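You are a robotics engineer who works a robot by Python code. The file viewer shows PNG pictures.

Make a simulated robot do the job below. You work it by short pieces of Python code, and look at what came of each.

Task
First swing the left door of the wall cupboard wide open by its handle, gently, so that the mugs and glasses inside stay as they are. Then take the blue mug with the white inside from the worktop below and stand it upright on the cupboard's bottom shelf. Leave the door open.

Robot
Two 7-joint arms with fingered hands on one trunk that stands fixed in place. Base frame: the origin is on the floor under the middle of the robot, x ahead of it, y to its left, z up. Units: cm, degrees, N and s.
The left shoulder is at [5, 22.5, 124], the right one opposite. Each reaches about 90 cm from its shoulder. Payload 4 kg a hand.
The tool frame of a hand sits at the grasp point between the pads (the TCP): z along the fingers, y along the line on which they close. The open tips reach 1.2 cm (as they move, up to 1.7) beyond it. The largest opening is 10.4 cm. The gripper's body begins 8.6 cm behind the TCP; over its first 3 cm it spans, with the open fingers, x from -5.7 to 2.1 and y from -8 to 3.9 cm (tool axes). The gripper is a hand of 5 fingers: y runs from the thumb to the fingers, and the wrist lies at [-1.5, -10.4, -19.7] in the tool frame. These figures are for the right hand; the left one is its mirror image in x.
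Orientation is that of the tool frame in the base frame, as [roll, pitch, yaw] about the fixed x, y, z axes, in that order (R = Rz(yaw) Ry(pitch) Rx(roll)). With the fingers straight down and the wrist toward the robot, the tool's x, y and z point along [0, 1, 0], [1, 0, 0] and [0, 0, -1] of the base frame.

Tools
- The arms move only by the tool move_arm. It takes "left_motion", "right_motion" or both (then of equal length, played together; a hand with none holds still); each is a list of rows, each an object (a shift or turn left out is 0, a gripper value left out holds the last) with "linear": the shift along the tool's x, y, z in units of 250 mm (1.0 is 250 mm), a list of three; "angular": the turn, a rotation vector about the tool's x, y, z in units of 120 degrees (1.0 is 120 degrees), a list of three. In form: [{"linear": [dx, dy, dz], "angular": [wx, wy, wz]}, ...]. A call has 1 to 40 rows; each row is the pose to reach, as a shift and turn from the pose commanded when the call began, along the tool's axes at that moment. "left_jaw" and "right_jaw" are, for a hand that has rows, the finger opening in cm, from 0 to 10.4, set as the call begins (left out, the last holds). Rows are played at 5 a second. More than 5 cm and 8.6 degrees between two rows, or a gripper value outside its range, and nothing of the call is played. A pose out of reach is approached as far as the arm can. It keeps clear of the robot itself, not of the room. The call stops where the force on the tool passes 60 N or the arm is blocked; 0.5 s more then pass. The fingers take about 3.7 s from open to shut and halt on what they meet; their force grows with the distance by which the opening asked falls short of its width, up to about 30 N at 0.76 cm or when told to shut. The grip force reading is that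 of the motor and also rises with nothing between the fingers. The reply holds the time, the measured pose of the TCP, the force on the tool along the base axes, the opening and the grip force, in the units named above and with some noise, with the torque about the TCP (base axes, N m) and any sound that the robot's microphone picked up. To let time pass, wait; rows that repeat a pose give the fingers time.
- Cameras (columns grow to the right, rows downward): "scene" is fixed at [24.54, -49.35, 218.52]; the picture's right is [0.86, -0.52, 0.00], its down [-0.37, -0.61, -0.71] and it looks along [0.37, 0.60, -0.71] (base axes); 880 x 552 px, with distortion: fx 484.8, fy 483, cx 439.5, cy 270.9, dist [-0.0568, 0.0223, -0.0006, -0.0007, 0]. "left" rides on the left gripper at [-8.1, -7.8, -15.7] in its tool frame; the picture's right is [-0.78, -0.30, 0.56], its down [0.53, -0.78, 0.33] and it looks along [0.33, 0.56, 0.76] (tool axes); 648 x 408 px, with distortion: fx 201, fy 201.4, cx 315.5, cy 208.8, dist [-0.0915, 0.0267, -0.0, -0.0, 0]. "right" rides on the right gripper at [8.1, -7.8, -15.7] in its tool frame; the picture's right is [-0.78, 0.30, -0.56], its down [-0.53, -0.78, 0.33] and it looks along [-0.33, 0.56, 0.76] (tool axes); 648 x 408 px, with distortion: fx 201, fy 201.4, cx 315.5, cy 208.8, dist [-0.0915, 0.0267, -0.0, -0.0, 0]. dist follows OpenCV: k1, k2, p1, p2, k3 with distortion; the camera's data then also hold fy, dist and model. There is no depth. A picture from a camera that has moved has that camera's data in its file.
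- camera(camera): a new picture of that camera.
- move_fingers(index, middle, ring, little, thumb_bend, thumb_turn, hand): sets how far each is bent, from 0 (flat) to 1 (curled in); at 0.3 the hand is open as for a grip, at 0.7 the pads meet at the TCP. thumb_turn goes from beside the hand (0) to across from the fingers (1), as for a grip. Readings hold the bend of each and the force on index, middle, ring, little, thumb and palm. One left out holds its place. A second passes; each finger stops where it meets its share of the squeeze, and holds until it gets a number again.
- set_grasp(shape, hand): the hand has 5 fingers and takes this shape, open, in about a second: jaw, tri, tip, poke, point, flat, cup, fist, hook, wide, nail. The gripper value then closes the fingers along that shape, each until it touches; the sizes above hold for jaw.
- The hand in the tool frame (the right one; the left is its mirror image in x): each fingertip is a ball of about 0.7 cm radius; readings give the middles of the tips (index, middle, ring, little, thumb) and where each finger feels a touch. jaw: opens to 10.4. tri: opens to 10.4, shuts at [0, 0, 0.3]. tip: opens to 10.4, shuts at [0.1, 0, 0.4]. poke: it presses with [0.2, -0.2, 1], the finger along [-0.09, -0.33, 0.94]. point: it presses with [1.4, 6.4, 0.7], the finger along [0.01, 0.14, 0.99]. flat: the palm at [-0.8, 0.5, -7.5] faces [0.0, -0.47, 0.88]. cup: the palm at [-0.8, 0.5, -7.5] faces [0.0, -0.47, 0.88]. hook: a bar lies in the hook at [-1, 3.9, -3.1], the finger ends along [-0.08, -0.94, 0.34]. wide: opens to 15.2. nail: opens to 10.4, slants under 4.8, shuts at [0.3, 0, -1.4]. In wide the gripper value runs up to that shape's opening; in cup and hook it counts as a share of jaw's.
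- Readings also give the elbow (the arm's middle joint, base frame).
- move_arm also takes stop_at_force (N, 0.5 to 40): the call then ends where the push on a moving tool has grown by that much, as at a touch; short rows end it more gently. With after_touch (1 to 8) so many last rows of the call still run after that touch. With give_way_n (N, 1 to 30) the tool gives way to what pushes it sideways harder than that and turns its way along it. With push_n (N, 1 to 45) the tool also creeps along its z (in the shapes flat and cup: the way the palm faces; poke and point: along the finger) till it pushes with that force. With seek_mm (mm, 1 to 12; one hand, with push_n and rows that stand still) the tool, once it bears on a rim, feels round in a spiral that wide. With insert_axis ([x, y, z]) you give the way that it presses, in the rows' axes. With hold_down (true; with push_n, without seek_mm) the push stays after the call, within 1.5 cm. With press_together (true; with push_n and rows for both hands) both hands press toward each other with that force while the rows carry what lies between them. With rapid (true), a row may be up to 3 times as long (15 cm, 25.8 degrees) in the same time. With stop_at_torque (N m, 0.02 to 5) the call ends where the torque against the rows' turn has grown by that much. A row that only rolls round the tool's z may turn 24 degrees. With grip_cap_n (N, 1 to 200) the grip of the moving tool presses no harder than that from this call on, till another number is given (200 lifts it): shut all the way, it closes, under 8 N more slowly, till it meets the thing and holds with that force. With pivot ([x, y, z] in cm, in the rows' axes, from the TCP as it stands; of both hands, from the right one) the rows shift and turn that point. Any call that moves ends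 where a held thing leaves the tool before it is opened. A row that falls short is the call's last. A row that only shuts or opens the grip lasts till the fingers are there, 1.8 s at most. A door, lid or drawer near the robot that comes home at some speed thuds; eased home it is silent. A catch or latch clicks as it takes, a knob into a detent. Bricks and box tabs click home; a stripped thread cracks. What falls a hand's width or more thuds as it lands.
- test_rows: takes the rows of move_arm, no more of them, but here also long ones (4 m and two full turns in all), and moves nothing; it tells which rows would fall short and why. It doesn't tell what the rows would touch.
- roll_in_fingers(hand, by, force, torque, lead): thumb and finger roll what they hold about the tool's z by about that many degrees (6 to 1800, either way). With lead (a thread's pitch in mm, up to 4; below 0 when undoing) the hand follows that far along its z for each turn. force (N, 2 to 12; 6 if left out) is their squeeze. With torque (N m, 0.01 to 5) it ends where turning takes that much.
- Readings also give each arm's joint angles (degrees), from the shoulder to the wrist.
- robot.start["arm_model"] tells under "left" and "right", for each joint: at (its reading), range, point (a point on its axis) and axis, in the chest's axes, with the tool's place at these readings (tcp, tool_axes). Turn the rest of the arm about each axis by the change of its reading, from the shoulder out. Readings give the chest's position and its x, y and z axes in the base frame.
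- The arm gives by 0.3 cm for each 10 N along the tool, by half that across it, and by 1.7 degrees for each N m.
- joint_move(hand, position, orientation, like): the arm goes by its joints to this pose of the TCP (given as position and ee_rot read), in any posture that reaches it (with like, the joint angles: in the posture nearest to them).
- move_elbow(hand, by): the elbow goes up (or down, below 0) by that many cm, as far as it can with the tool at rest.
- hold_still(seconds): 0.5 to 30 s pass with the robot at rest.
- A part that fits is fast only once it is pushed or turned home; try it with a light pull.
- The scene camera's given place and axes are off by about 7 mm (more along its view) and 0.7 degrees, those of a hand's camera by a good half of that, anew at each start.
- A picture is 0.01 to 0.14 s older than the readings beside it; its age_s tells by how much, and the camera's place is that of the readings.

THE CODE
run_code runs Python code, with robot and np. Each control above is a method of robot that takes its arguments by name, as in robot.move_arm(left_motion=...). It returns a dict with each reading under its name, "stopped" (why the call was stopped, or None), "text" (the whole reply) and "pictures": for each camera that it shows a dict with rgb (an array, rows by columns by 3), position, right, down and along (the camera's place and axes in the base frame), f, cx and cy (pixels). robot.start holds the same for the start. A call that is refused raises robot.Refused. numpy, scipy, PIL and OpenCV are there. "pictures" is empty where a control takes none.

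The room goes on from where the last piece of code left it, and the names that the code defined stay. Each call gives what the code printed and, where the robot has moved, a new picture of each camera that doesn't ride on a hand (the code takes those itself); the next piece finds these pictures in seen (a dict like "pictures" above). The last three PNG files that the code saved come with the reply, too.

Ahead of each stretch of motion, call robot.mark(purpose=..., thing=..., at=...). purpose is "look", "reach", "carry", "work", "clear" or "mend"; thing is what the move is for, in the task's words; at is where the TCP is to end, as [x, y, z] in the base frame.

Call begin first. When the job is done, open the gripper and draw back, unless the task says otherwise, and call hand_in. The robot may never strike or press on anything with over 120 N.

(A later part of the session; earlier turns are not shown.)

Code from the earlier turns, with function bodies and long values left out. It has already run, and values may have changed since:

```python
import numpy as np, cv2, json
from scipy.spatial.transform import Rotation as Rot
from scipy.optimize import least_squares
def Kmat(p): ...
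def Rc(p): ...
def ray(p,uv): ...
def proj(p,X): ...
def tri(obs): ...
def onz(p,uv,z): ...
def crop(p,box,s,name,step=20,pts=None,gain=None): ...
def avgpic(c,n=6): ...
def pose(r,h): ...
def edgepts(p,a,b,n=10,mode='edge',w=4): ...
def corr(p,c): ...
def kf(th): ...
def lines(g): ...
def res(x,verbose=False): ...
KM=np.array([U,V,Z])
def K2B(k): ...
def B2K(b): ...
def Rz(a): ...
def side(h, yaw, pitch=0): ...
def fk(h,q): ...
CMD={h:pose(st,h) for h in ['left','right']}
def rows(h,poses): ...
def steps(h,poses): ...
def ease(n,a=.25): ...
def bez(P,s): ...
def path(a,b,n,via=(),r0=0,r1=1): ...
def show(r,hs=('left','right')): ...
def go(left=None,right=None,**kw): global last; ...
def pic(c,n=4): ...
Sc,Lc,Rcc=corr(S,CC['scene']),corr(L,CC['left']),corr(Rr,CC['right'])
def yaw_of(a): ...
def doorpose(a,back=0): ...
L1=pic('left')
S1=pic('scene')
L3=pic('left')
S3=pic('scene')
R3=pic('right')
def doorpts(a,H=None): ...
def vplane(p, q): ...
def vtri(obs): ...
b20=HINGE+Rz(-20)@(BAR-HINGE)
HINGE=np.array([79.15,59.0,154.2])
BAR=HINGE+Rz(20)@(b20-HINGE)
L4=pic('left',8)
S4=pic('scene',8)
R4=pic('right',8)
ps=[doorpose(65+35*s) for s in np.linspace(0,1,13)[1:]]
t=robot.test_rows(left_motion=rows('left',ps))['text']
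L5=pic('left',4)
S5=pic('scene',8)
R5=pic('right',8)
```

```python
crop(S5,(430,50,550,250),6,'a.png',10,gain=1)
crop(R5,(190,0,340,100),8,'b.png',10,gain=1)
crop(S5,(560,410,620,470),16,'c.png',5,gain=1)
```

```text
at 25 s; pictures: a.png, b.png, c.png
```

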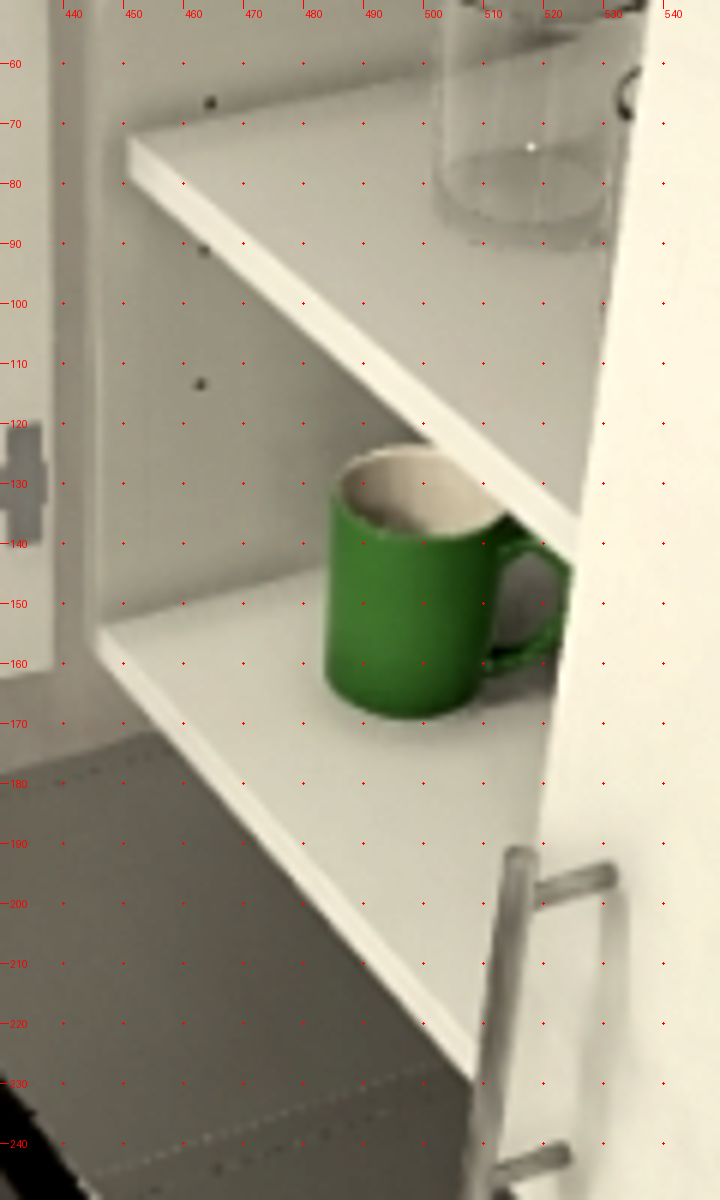

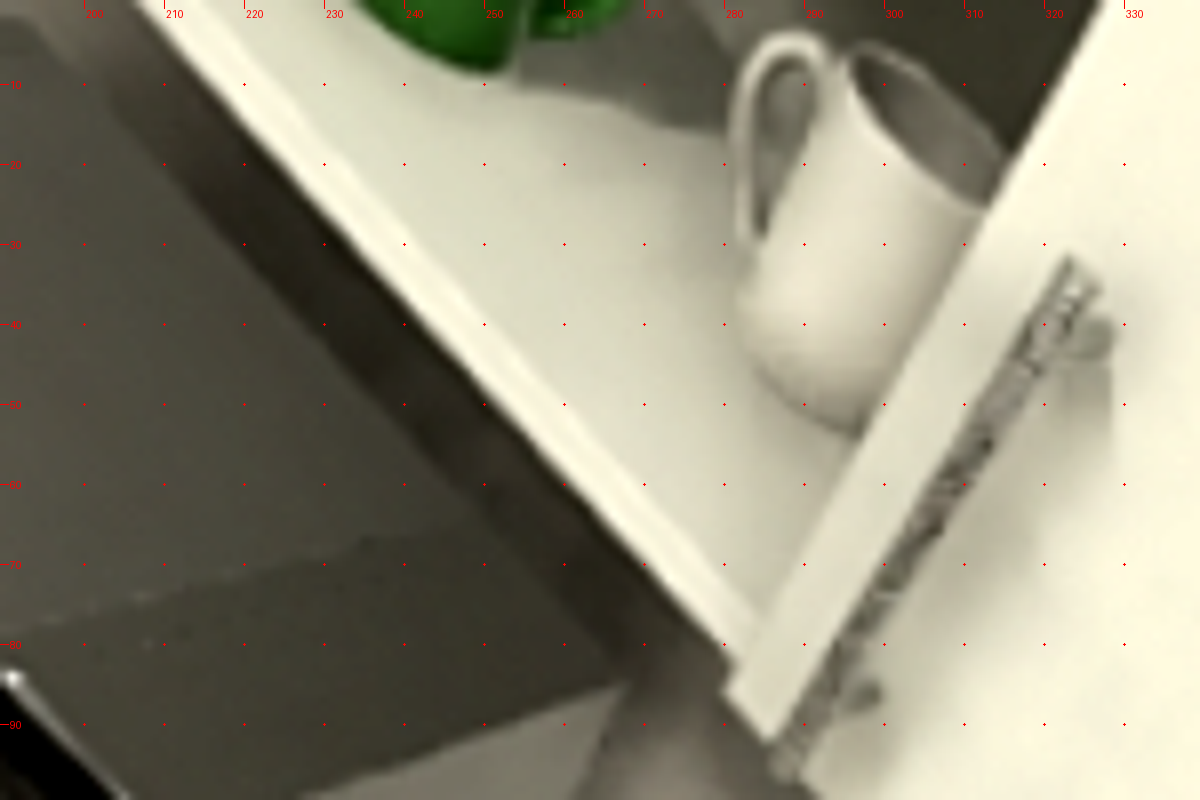

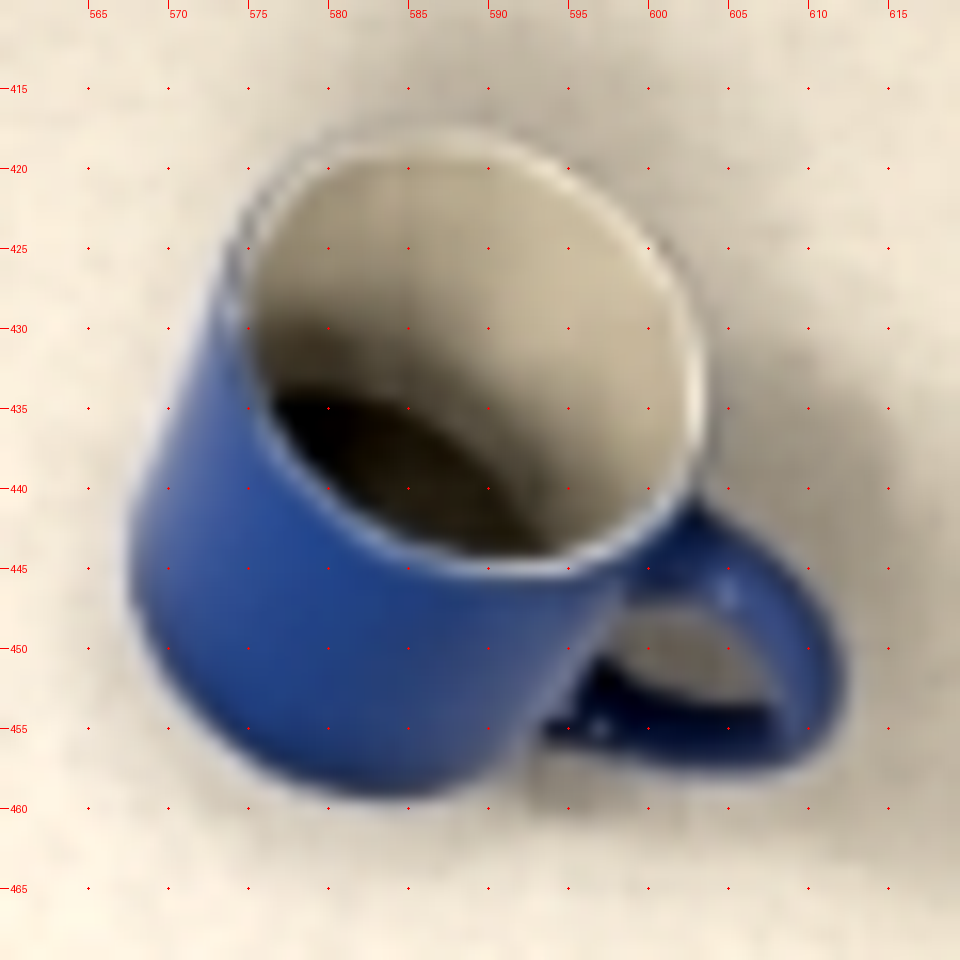

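```python
def hline(obs):
    A=[];b=[]
    for p,q in obs:
        o=B2K(p['position'])[[0,2]];a=np.median([np.arctan2(*B2K(ray(p,uv)[1])[[2,0]]) for uv in q]);n=np.array([-np.sin(a),np.cos(a)]);A.append(n);b.append(n@o)
    return np.linalg.lstsq(np.array(A),np.array(b),rcond=None)[0]
def onK(p,uv,i,val):
    o,d=ray(p,uv);o=B2K(o);d=B2K(d);return o+d*(val-o[i])/d[i]
print('carcass bottom',hline([(S5,edgepts(S5,(458,173),(505,227),w=2)),(R5,edgepts(R5,(209,4),(277,78),w=2))]))
for nm,p,uv in [('shelf top corner',S5,(446.5,154)),('shelf bot corner',S5,(446,159.5)),('top edge',S5,(508,223)),('top edge R',R5,(283,75.5)),('top edge R',R5,(250,40)),('bot R',R5,(250,48.5))]: print(nm,onK(p,uv,0,80.8))
print('2nd shelf',onK(S5,(451,72.3),1,57.5),onK(S5,(451,78.5),1,57.5))
print('green',[onK(S5,uv,2,144.3) for uv in [(483.7,161),(497,169),(509.5,162)]],onK(R5,(250,8.5),2,144.3),onK(R5,(240,4.5),2,144.3))
print('jug',[onK(R5,uv,2,144.3) for uv in [(285,46.5),(290,51),(297,54)]])
def circ(c,r,z,n=90):
    t=np.linspace(0,2*np.pi,n+1);return np.c_[c[0]+r*np.cos(t),c[1]+r*np.sin(t),np.full(n+1,z)]@KM
def dpoly(P,q):
    a=P[:-1];b=P[1:];d=b-a;t=np.clip(((q-a)*d).sum(1)/((d*d).sum(1)+1e-12),0,1);e=np.linalg.norm(a+d*t[:,None]-q,axis=1);i=np.argmin(e)
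    return e[i]*np.sign(d[i,0]*(q-a[i])[1]-d[i,1]*(q-a[i])[0])
from scipy.spatial import ConvexHull
def mugres(m,obs):
    r=[]
    for p,rim,sil in obs:
        T=proj(p,circ(m[:2],m[4],m[3]));Bt=proj(p,circ(m[:2],m[5],m[2]))
        A=np.vstack([T[:-1],Bt[:-1]]);H=A[ConvexHull(A).vertices];H=np.vstack([H,H[:1]])
        r+=[dpoly(T,np.array(q)) for q in rim]+[dpoly(H,np.array(q)) for q in sil]
    return np.array(r)
ob=[(S5,[(573.2,428),(577,420.5),(586,417.3),(595,420.2),(601.5,427),(603.8,435),(601,442.5),(592,445.8),(583,443.6),(576,437.3)],[(570.3,435),(567.4,445),(570,452.3),(576,457.7),(583,459.5),(590,457.7),(594,453)]),
(Lc,[(477.5,114),(481,119),(489,120.5),(497,118),(503,111.5),(500,104.5),(492,102.8),(483,106)],[(476.7,125),(477.5,131),(486,134.6),(494,132.5),(498,128),(500.3,120)])]
f=least_squares(lambda m:np.r_[mugres(m,ob),(m[2]-91.8)*1],[87,-13.6,91.7,101.2,3.8,3.7]);print(f.x,f.fun)
MUG=f.x
for uv,z in [((600.5,444),100),((611,452),97),((595,454.5),94)]:
    k=onK(S5,uv,2,z);d=k[:2]-MUG[:2];print(k,np.linalg.norm(d),np.degrees(np.arctan2(d[1],d[0])))
k=B2K(tri([(S5,(609,449)),(Lc,(504.5,103))])[0]);d=k[:2]-MUG[:2];print(k,np.linalg.norm(d),np.degrees(np.arctan2(d[1],d[0])))
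for nm,o in {'kettle lid':[(Sc,(542,312)),(Lc,(407,114)),(Rcc,(274,141))],'kettle handle top':[(Sc,(567,357)),(Lc,(441,112)),(Rcc,(290.5,166))],'kettle handle bot':[(Sc,(561,383)),(Lc,(443,130)),(Rcc,(281,179))],'kettle switch':[(Sc,(517,385)),(Lc,(437,159)),(Rcc,(255,184))],'roll top':[(Sc,(715,469)),(Lc,(581,2))],'mw top':[(Sc,(460,271)),(Lc,(357,166)),(Rcc,(210,105))]}.items():
    X,e=tri(o);print(nm,B2K(X),e)
print('kettle base',[onK(Sc,uv,2,93) for uv in [(504,360),(535,388),(512,379)]])
crop(L5,(300,345,400,405),10,'a.png',10,proj(L5,np.vstack([circ(MUG,MUG[4],MUG[3],24),circ(MUG,MUG[5],MUG[2],24)])))
```

```text
carcass bottom [ 80.82 142.42]
shelf top corner [ 80.8   57.25 144.39]
shelf bot corner [ 80.8   57.54 142.43]
top edge [ 80.8   24.49 144.32]
top edge R [ 80.8   21.46 144.29]
top edge R [ 80.8   34.21 144.16]
bot R [ 80.8   33.42 142.33]
2nd shelf [ 81.99  57.5  167.37] [ 82.01  57.5  165.78]
green [array([ 88.48,  49.82, 144.3 ]), array([ 89.81,  44.92, 144.3 ]), array([ 94.6 ,  46.35, 144.3 ])] [ 91.84  44.87 144.3 ] [ 88.99  46.16 144.3 ]
jug [array([ 92.45,  30.32, 144.3 ]), array([ 92.92,  28.46, 144.3 ]), array([ 95.02,  26.94, 144.3 ])]
[ 87.02 -13.6   91.85 101.02   3.9    3.62] [ 0.13  0.    0.12 -0.14 -0.38 -0.15  0.31 -0.03 -0.03 -0.02  0.02 -0.16 -0.15 -0.2  -0.07 -0.12 -0.02 -0.01  0.04  0.21  0.01 -0.38 -0.    0.54  0.21 -0.13
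  0.36  0.33  0.07  0.13  0.37  0.05]
[ 88.14 -17.46 100.  ] 4.020225713876145 -73.79293524810909
[ 90.72 -19.67  97.  ] 7.11199834255039 -58.600254056045
[ 88.   -17.63  94.  ] 4.157497301928949 -76.26269595142072
[ 89.42 -19.4   99.4 ] 6.279303870401001 -67.46132018824783
kettle lid [ 88.06  14.5  117.63] [array([-1.1,  1.3]), array([-0.1,  2.1]), array([ 2.3, -1.6])]
kettle handle top [ 89.47   3.02 110.94] [array([-1.2,  0.7]), array([-1.5, -1.1]), array([0.1, 1. ])]
kettle handle bot [90.14  2.4  98.75] [array([-0.1, -0.4]), array([-0.4, -0.5]), array([-0.2,  0.7])]
kettle switch [79.98  8.89 95.24] [array([-0.3, -0.1]), array([-0.5, -0.4]), array([0. , 0.6])]
roll top [100.12 -36.87 113.83] [array([-0.2,  0.3]), array([-0.2, -0.2])]
mw top [ 75.32  36.98 118.71] [array([0., 0.]), array([0.2, 0.4]), array([ 0.3, -0.4])]
kettle base [array([82.02, 19.05, 93.  ]), array([85.19,  6.66, 93.  ]), array([80.72, 12.23, 93.  ])]
at 25 s; pictures: a.png
```

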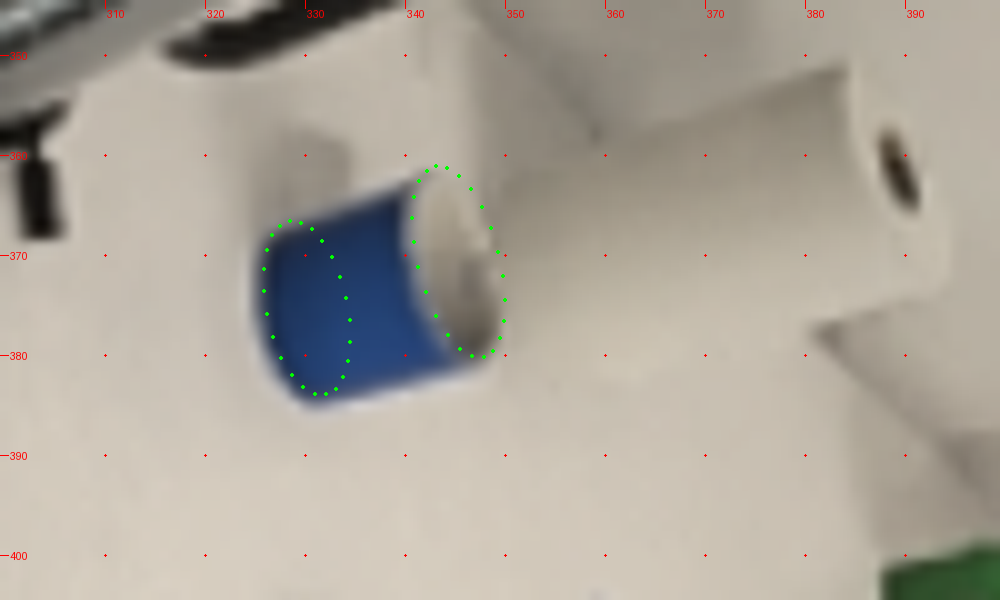

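```python
from scipy.interpolate import PchipInterpolator, CubicSpline
def spline(wps,n,a=.25,wrot=.35,s=None):
    P=np.array([w[0] for w in wps]);Rs=Rot.from_matrix([w[1] for w in wps])
    d=np.hypot(np.linalg.norm(np.diff(P,axis=0),axis=1),wrot*np.degrees((Rs[:-1].inv()*Rs[1:]).magnitude()))
    t=np.r_[0,np.cumsum(d)];t/=t[-1];cs=PchipInterpolator(t,P@KM.T);rv=PchipInterpolator(t,(Rs*Rs[0].inv()).as_rotvec())
    return [(K2B(cs(x)),(Rot.from_rotvec(rv(x))*Rs[0]).as_matrix()) for x in np.clip(ease(n,a) if s is None else s,0,1)]
def top(phi,lean,tau):
    R0=np.array([[0,1,0],[1,0,0],[0,0,-1.]]).T
    return KM.T@Rz(phi)@Rot.from_euler('x',-lean,degrees=True).as_matrix()@Rot.from_euler('y',-tau,degrees=True).as_matrix()@R0
def wd(h,p,R):
    s=1 if h=='left' else -1
    return np.linalg.norm(p+R@[1.5*s,-10.4,-19.7]-[5,22.5*s,124])
for cfg in [(40,30,6),(30,20,9),(20,10,12),(6,0,14)]:
    R=top(*cfg);p=K2B([87,-13.6,98]);print(cfg,wd('right',p,R),B2K(p+R@[-1.5,-10.4,-19.7]),B2K(R[:,2]))
RG=top(35,25,8);PG=K2B([86.9,-13.4,98.2])
preR=(PG+K2B([-3.5,1,7.5]),RG)
LP=lambda u,v,z,yaw,pit=0:(K2B([u,v,z]),side('left',yaw,pit))
print(B2K(CMD['left'][0]))
wl=[CMD['left'],LP(44.1,71.2,153.6,-49),LP(38,72,151,-42),LP(32.5,63,147,-35),LP(42,42,138,-30)]
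pl=spline(wl,22,.3)
pr=path(CMD['right'],preR,28,via=[K2B([66,-10,126])])
print(steps('left',pl),steps('right',pr),max(wd('left',*q) for q in pl))
print(robot.test_rows(left_motion=rows('left',[CMD['left']]*6+pl),right_motion=rows('right',pr))['text'])
print(robot.test_rows(right_motion=rows('right',pr[::2]+[preR,(PG,RG),(PG+K2B([-5,2,10]),RG),(K2B([62,5,105]),RG),(K2B([62,5,98]),RG),(K2B([62,5,98]),Rz(30)@RG),(K2B([62,5,98]),Rz(60)@RG)]))['text'])
print(robot.test_rows(left_motion=rows('left',pl[::2]+[pl[-1],LP(46,28,118,-30),LP(51,12,101,-30),LP(62,5,98.5,-30),LP(62,15,120,-25),LP(64,28,145,-20),LP(73,34,153,-18),LP(86.3,35,152.5,-18),LP(86.3,35,151,-18)]))['text'])
# clearance of finger tips from the bar and the door on the way out
bar=B2K(CMD['left'][0]+CMD['left'][1]@[0,-.3,-1.2])[:2];dn=np.array([np.sin(np.radians(10)),np.cos(np.radians(10))])
for p,R in pl[:14]:
    t=[B2K(p+R@q)[:2] for q in ([0,2.2,.4],[0,-2.2,.3])];print(B2K(p),[round(np.linalg.norm(q-bar),1) for q in t],[round((q-bar)@dn+3.8,1) for q in t])
```

```text
(40, 30, 6) 66.35700227028421 [ 72.39 -15.48 114.78] [ 0.4  -0.31 -0.86]
(30, 20, 9) 66.91756368396189 [ 73.09 -16.22 115.27] [ 0.3  -0.21 -0.93]
(20, 10, 12) 66.86064640264507 [ 73.08 -17.08 115.11] [ 0.25 -0.09 -0.96]
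(6, 0, 14) 66.27253591971436 [ 72.38 -16.64 114.6 ] [ 0.24  0.03 -0.97]
[ 46.33  68.54 154.2 ]
(np.float64(3.4781467926269385), np.float64(2.928909954278616)) (np.float64(4.000885469765974), np.float64(1.6337710243983128)) 66.21005299608979
every row is in reach
left fingertips at the last pose, as now bent (base frame): [[46.0, 38.1, 138.5], [45.5, 37.9, 136.9], [45.5, 38.4, 135.3], [44.9, 39.3, 133.6], [45.4, 37.4, 137.9]]
right fingertips at the last pose, as now bent (base frame): [[86.5, -16.4, 105.8], [87.4, -17.7, 106.5], [88.0, -18.9, 107.5], [87.9, -19.7, 109.9], [77.1, -23.2, 104.7]]
every row is in reach
right fingertips at the last pose, as now bent (base frame): [[61.4, 5.1, 98.1], [63.0, 5.2, 98.8], [64.3, 5.1, 99.8], [64.9, 4.7, 102.2], [62.5, -6.5, 97.0]]
left hand would fall short: row 13, 14, 15, 16, 17, 18 (row 13: joint 4 at its end (1 is at the shoulder); short by 17.4 cm and 0.0 degrees; another posture of the arm reaches the last pose)
left fingertips at the last pose, as now bent (base frame): [[89.5, 27.2, 151.4], [89.1, 27.0, 149.8], [88.9, 27.5, 148.2], [88.2, 28.2, 146.5], [89.0, 26.4, 150.8]]
[ 46.2   68.77 154.17] [np.float64(2.9), np.float64(2.2)] [np.float64(4.9), np.float64(1.6)]
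[ 45.8   69.44 154.09] [np.float64(2.7), np.float64(1.8)] [np.float64(5.5), np.float64(2.2)]
[ 45.09  70.45 153.9 ] [np.float64(2.9), np.float64(1.8)] [np.float64(6.4), np.float64(3.0)]
[ 43.98  71.23 153.56] [np.float64(3.2), np.float64(2.8)] [np.float64(7.0), np.float64(3.6)]
[ 42.22  71.61 152.93] [np.float64(3.7), np.float64(4.6)] [np.float64(7.1), np.float64(3.6)]
[ 39.84  71.91 151.92] [np.float64(5.4), np.float64(6.9)] [np.float64(7.0), np.float64(3.5)]
[ 37.58  71.94 150.76] [np.float64(7.2), np.float64(9.0)] [np.float64(6.8), np.float64(3.1)]
[ 35.59  70.46 149.7 ] [np.float64(8.5), np.float64(10.9)] [np.float64(5.0), np.float64(1.2)]
[ 33.82  67.68 148.66] [np.float64(9.9), np.float64(13.1)] [np.float64(2.0), np.float64(-1.9)]
[ 32.7   64.57 147.61] [np.float64(11.5), np.float64(15.2)] [np.float64(-1.2), np.float64(-5.1)]
[ 32.51  61.94 146.54] [np.float64(12.6), np.float64(16.7)] [np.float64(-3.8), np.float64(-7.8)]
[ 32.66  59.46 145.45] [np.float64(13.8), np.float64(18.0)] [np.float64(-6.2), np.float64(-10.2)]
[ 33.03  56.95 144.37] [np.float64(15.2), np.float64(19.5)] [np.float64(-8.6), np.float64(-12.6)]
[ 33.67  54.41 143.27] [np.float64(16.7), np.float64(21.1)] [np.float64(-11.0), np.float64(-15.0)]
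at 25 s; pictures: scene
```

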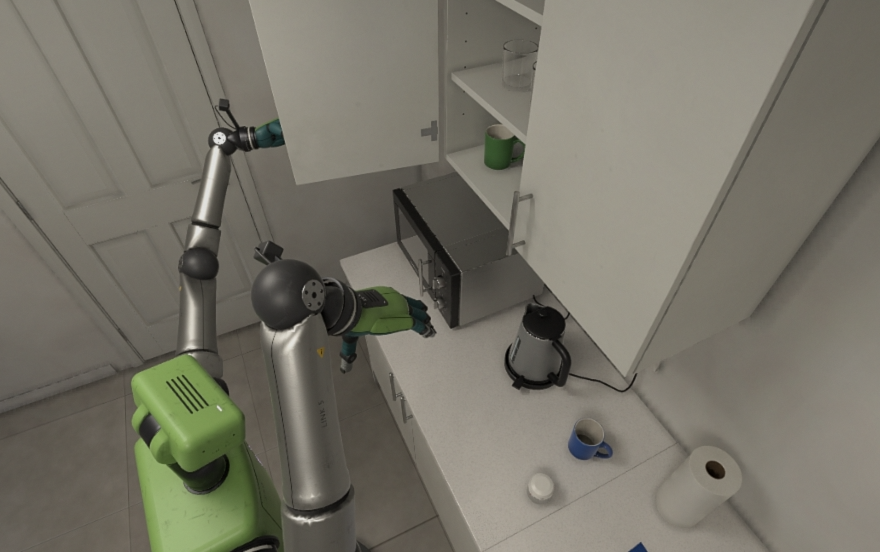

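```python
wl=[CMD['left'],LP(43.9,71.1,153.6,-49),LP(38,72,151,-42),LP(33,63,147,-35),LP(46,46,138,-30)]
pl=spline(wl,22,.3)
for T in [(66,3),(64,-3)]:
  for yw in (-25,-45):
    tp=pl[::2]+[pl[-1],LP(54,36,128,-30),LP(57,24,115,yw),LP(T[0]-9,T[1]+8,103,yw),LP(*T,98.5,yw),LP(*T,106,yw),LP(64,15,122,-25),LP(65,28,145,-20),LP(73,34,153,-18),LP(86.3,35,152.5,-18),LP(86.3,35,151,-18)]
    print(T,yw,[round(wd('left',*q)) for q in tp]);print(robot.test_rows(left_motion=rows('left',tp))['text'].split('\n')[0])
```

```text
(66, 3) -25 [65, 66, 65, 62, 55, 48, 43, 38, 35, 34, 34, 34, 32, 33, 41, 53, 50, 40, 45, 56, 68, 67]
every row is in reach
(66, 3) -45 [65, 66, 65, 62, 55, 48, 43, 38, 35, 34, 34, 34, 32, 35, 40, 51, 48, 40, 45, 56, 68, 67]
every row is in reach
(64, -3) -25 [65, 66, 65, 62, 55, 48, 43, 38, 35, 34, 34, 34, 32, 33, 42, 54, 51, 40, 45, 56, 68, 67]
every row is in reach
(64, -3) -45 [65, 66, 65, 62, 55, 48, 43, 38, 35, 34, 34, 34, 32, 35, 40, 52, 48, 40, 45, 56, 68, 67]
every row is in reach
at 25 s; pictures: scene
```

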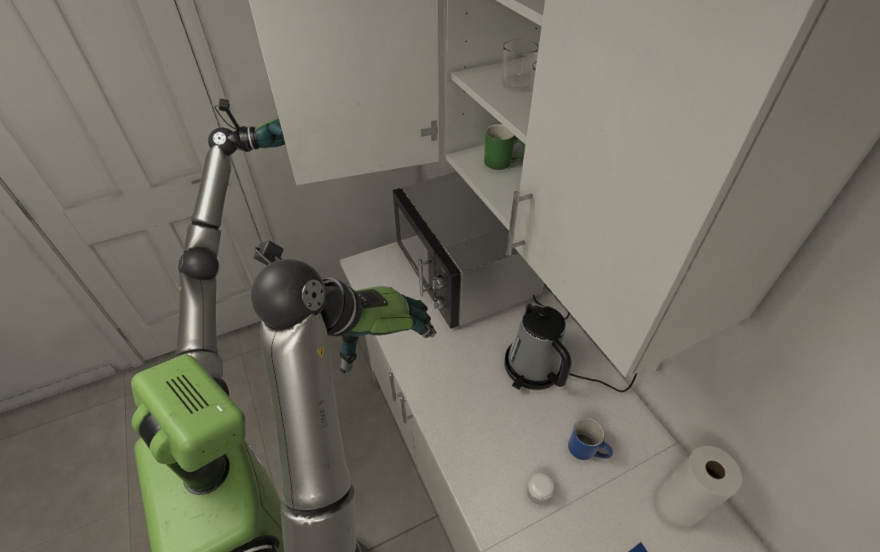

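```python
robot.mark(purpose='clear',thing='handle of the left cupboard door',at=wl[-1][0].round(1).tolist())
r=go(left=[CMD['left']],left_jaw=3.4)
if not r['stopped'] and r['left_width']>3 and max(r['left_finger forces'])<1.5:
    print(steps('left',pl))
    r=go(left=pl)
L6=pic('left',8);S6=pic('scene',6)
crop(L6,(0,0,648,408),2,'a.png',50)
crop(S6,(160,0,600,280),3,'b.png',20,proj(S5,doorpts(101)))
```

```text
stopped: None clock 27.4
left K [ 46.42  68.33 154.15] err [ 0.07 -0.22 -0.05] rot err [ 0.96 -0.72 -0.06]
   wrist_force [-0.1, 0.1, -0.1]
   wrist_torque [0.02, 0.02, -0.01]
   width 3.18
   gripper_force 0.1
   finger forces [0.0, 0.1, 0.0, 0.0, 0.0, 0.1]
   bend [0.56, 0.57, 0.57, 0.57, 0.57, 1.0]
   fingertips [[-0.58, 2.42, 0.4], [1.04, 2.38, 0.34], [2.71, 2.43, 0.06], [4.32, 2.73, -1.15], [0.05, -2.52, 0.27]]
   joint angles [125.7, 71.3, -70.7, 40.0, 122.0, -69.4, 42.8]
   elbow [14.89, 54.91, 132.02]
left_mean force [-0.07, 0.04, 0.42]
right_mean force [0.09, 0.23, -0.19]
left joints allow a turn about the tool's z of [60.0, -20.0]
(np.float64(3.414126740906923), np.float64(2.9540171454018784))
stopped: None clock 32.0
left K [ 45.88  46.04 137.91] err [-0.11  0.05 -0.09] rot err [ 0.   -0.1  -0.26]
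   wrist_force [0.4, 1.3, 0.2]
   wrist_torque [0.01, 0.01, 0.01]
   width 3.19
   gripper_force 0.1
   finger forces [0.1, 0.0, 0.1, 0.0, 0.1, 0.0]
   bend [0.56, 0.57, 0.57, 0.57, 0.57, 1.0]
   fingertips [[-0.58, 2.42, 0.4], [1.04, 2.38, 0.34], [2.62, 2.54, -0.04], [4.32, 2.73, -1.15], [0.05, -2.52, 0.27]]
   joint angles [114.4, 101.0, -86.3, 126.6, 49.3, -38.1, 137.5]
   elbow [0.65, 57.4, 122.2]
left joints allow a turn about the tool's z of [60.0, -100.0]
at 32 s; pictures: scene, a.png, b.png
```

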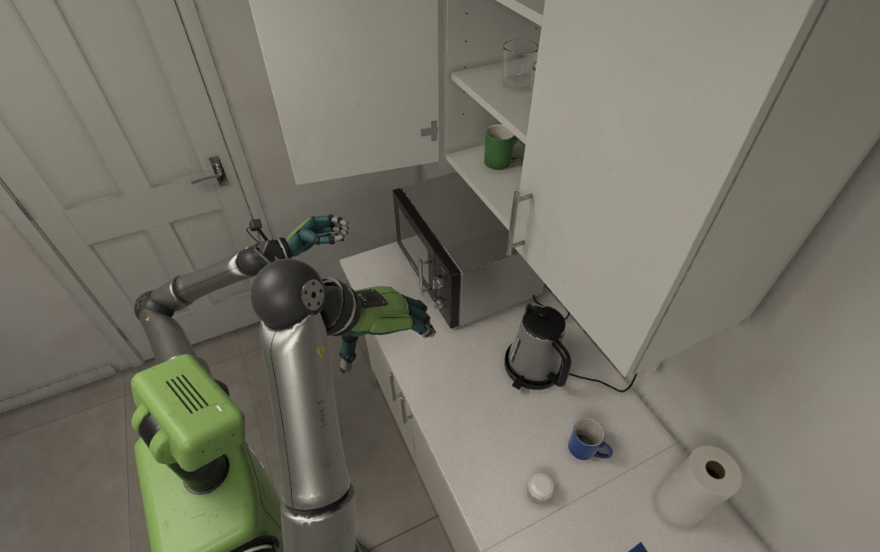

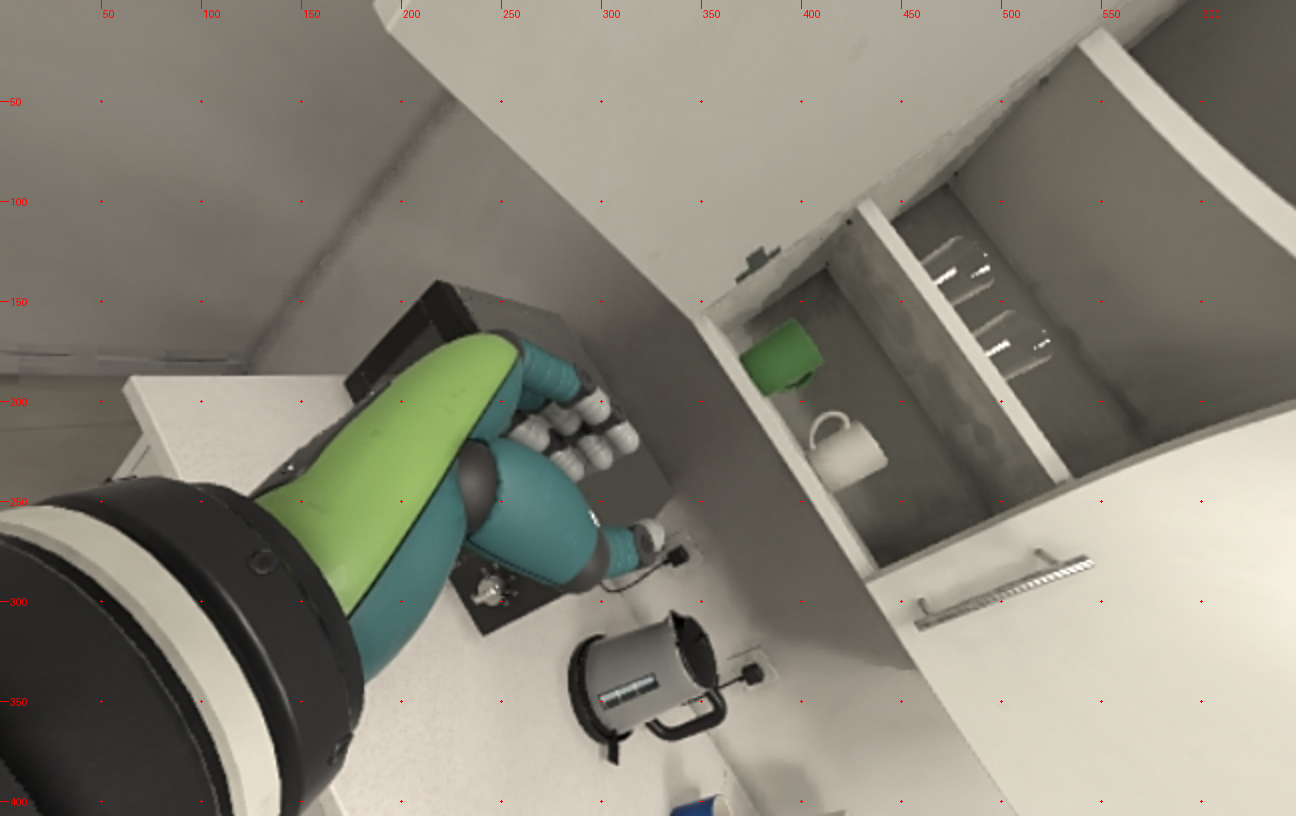

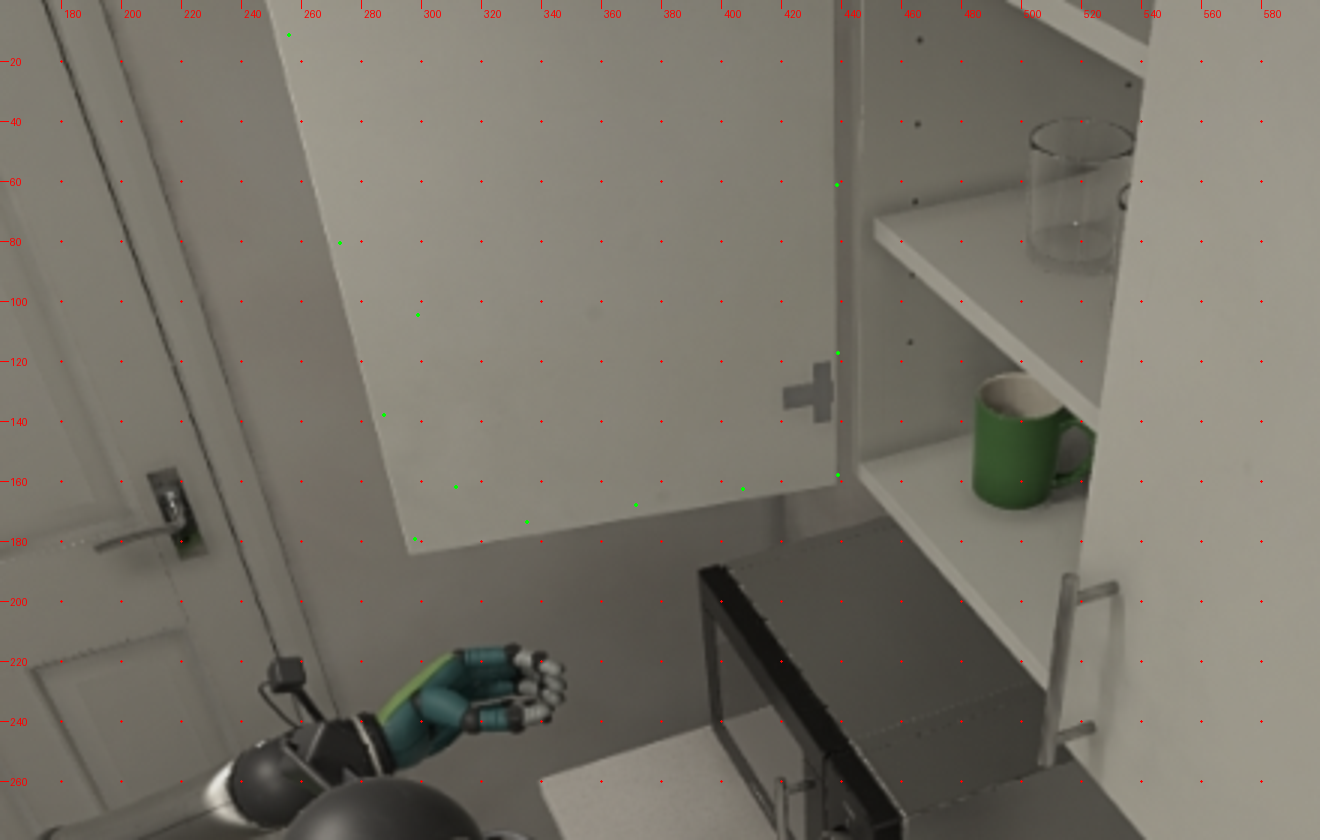

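```python
crop(L6,(350,145,460,265),10,'a.png',10,gain=1)
def tang(obs,r0):
    # circle from vertical silhouette lines
    Ls=[]
    for p,uv,s in obs:
        o,a,_=vplane(p,[uv]);n=np.array([-np.sin(a),np.cos(a)]);Ls.append((n,o,s))
    f=least_squares(lambda m:[n@(o-m[:2])-s*m[2] for n,o,s in Ls],r0);return f.x,f.fun
print('green',tang([(S6,(484.2,148),1),(S6,(512,147),-1),(L6,(383,167.5),1),(L6,(390,193.3),-1),(R5,(254.5,3),-1)],[90,48,4]))
print('white rim',tang([(L6,(428,210),1),(L6,(443,231),-1),(R5,(295.3,5),1)],[95,30,4]))
print('white body',tang([(L6,(407,224),1),(L6,(420,243.5),-1),(R5,(281.3,39),1)],[95,30,4]))
print('white handle',vtri([(L6,[(412,205.7)]),(R5,[(282,8)])]))
print('green handle',vtri([(L6,[(402,193)]),(S6,[(525,148)])]))
```

```text
green (array([91.45, 47.98,  3.66]), array([-0.06, -0.06,  0.04, -0.1 ,  0.15]))
white rim (array([95.16, 29.93,  3.71]), array([ 0., -0.,  0.]))
white body (array([94.83, 29.73,  3.47]), array([ 0., -0., -0.]))
white handle [94.88 37.32]
green handle [95.97 42.12]
at 32 s; pictures: a.png
```

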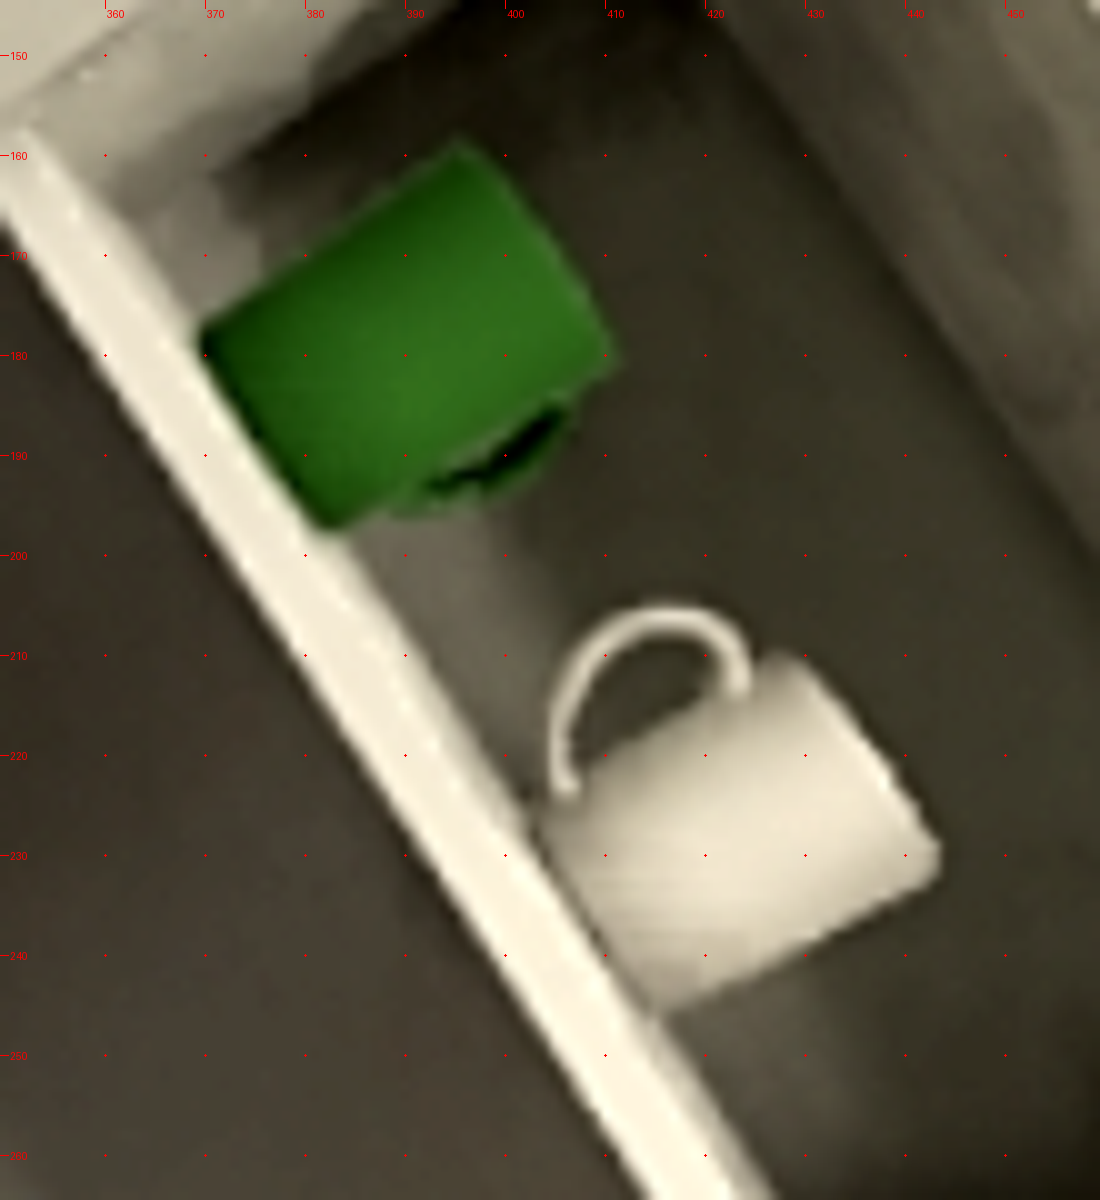

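```python
robot.mark(purpose='reach',thing='blue mug with the white inside',at=PG.round(1).tolist())
pr=path(CMD['right'],preR,28,via=[K2B([68,-10,124])])
print(steps('right',pr))
for p,R in pr[::3]: print(B2K(p),B2K(p+R@[-1.5,-10.4,-19.7]),B2K(p+R@[0,7.4,-4]))
r=go(right=pr)
R7=pic('right',8);S7=pic('scene',6);L7=pic('left',4)
mp=lambda m:np.vstack([circ(m,m[4],m[3],24),circ(m,m[5],m[2],24)])
crop(R7,(0,0,648,408),2,'a.png',50,proj(R7,mp(MUG)))
crop(R7,(220,200,380,340),8,'b.png',10,proj(R7,mp(MUG)))
p,R=pose(r,'right');tp=p+np.array(r['right_fingertips'])@R.T
crop(S7,(500,360,660,500),7,'c.png',10,proj(S7,np.vstack([tp,p+R@[-1.5,-10.4,-19.7]])))
```

```text
(np.float64(4.166038057269106), np.float64(1.6337710243983128))
[ 38.6   -7.3  161.92] [ 28.84 -11.33 181.6 ] [ 45.75  -5.45 165.94]
[ 41.58  -7.58 158.08] [ 31.59 -11.45 177.67] [ 48.63  -5.52 162.18]
[ 47.87  -8.18 150.01] [ 37.38 -11.75 169.39] [ 54.68  -5.66 154.25]
[ 55.36  -8.93 140.45] [ 44.21 -12.16 159.52] [ 61.83  -5.84 144.85]
[ 62.27  -9.68 131.7 ] [ 50.46 -12.61 150.42] [ 68.36  -6.02 136.22]
[ 68.61 -10.4  123.77] [ 56.14 -13.11 142.09] [ 74.28  -6.21 128.35]
[ 74.36 -11.12 116.65] [ 61.24 -13.64 134.54] [ 79.58  -6.4  121.25]
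[ 79.42 -11.81 110.48] [ 65.67 -14.21 127.91] [ 84.18  -6.6  115.06]
[ 82.44 -12.25 106.84] [ 68.3  -14.6  123.95] [ 86.89  -6.74 111.38]
[ 83.4 -12.4 105.7] [ 69.12 -14.74 122.7 ] [ 87.74  -6.79 110.22]
stopped: None clock 38.0
right K [ 83.44 -12.5  105.65] err [ 0.04 -0.1  -0.05] rot err [ 0.17  0.1  -0.26]
   wrist_force [-0.1, -0.2, -0.1]
   wrist_torque [0.03, 0.0, -0.01]
   width 10.36
   gripper_force 0.1
   finger forces [0.0, 0.0, 0.0, 0.0, 0.1, 0.1]
   bend [0.3, 0.3, 0.3, 0.3, 0.3, 0.97]
   fingertips [[0.63, 5.81, 0.27], [-1.12, 5.94, 0.38], [-2.8, 5.92, -0.02], [-4.31, 5.68, -1.92], [-0.05, -5.84, 0.16]]
   joint angles [94.5, 24.1, -103.0, 53.7, 72.9, -38.7, 3.0]
   elbow [37.9, -35.26, 126.2]
right joints allow a turn about the tool's z of [100.0, -30.0]
at 38 s; pictures: scene, a.png, b.png, c.png
```

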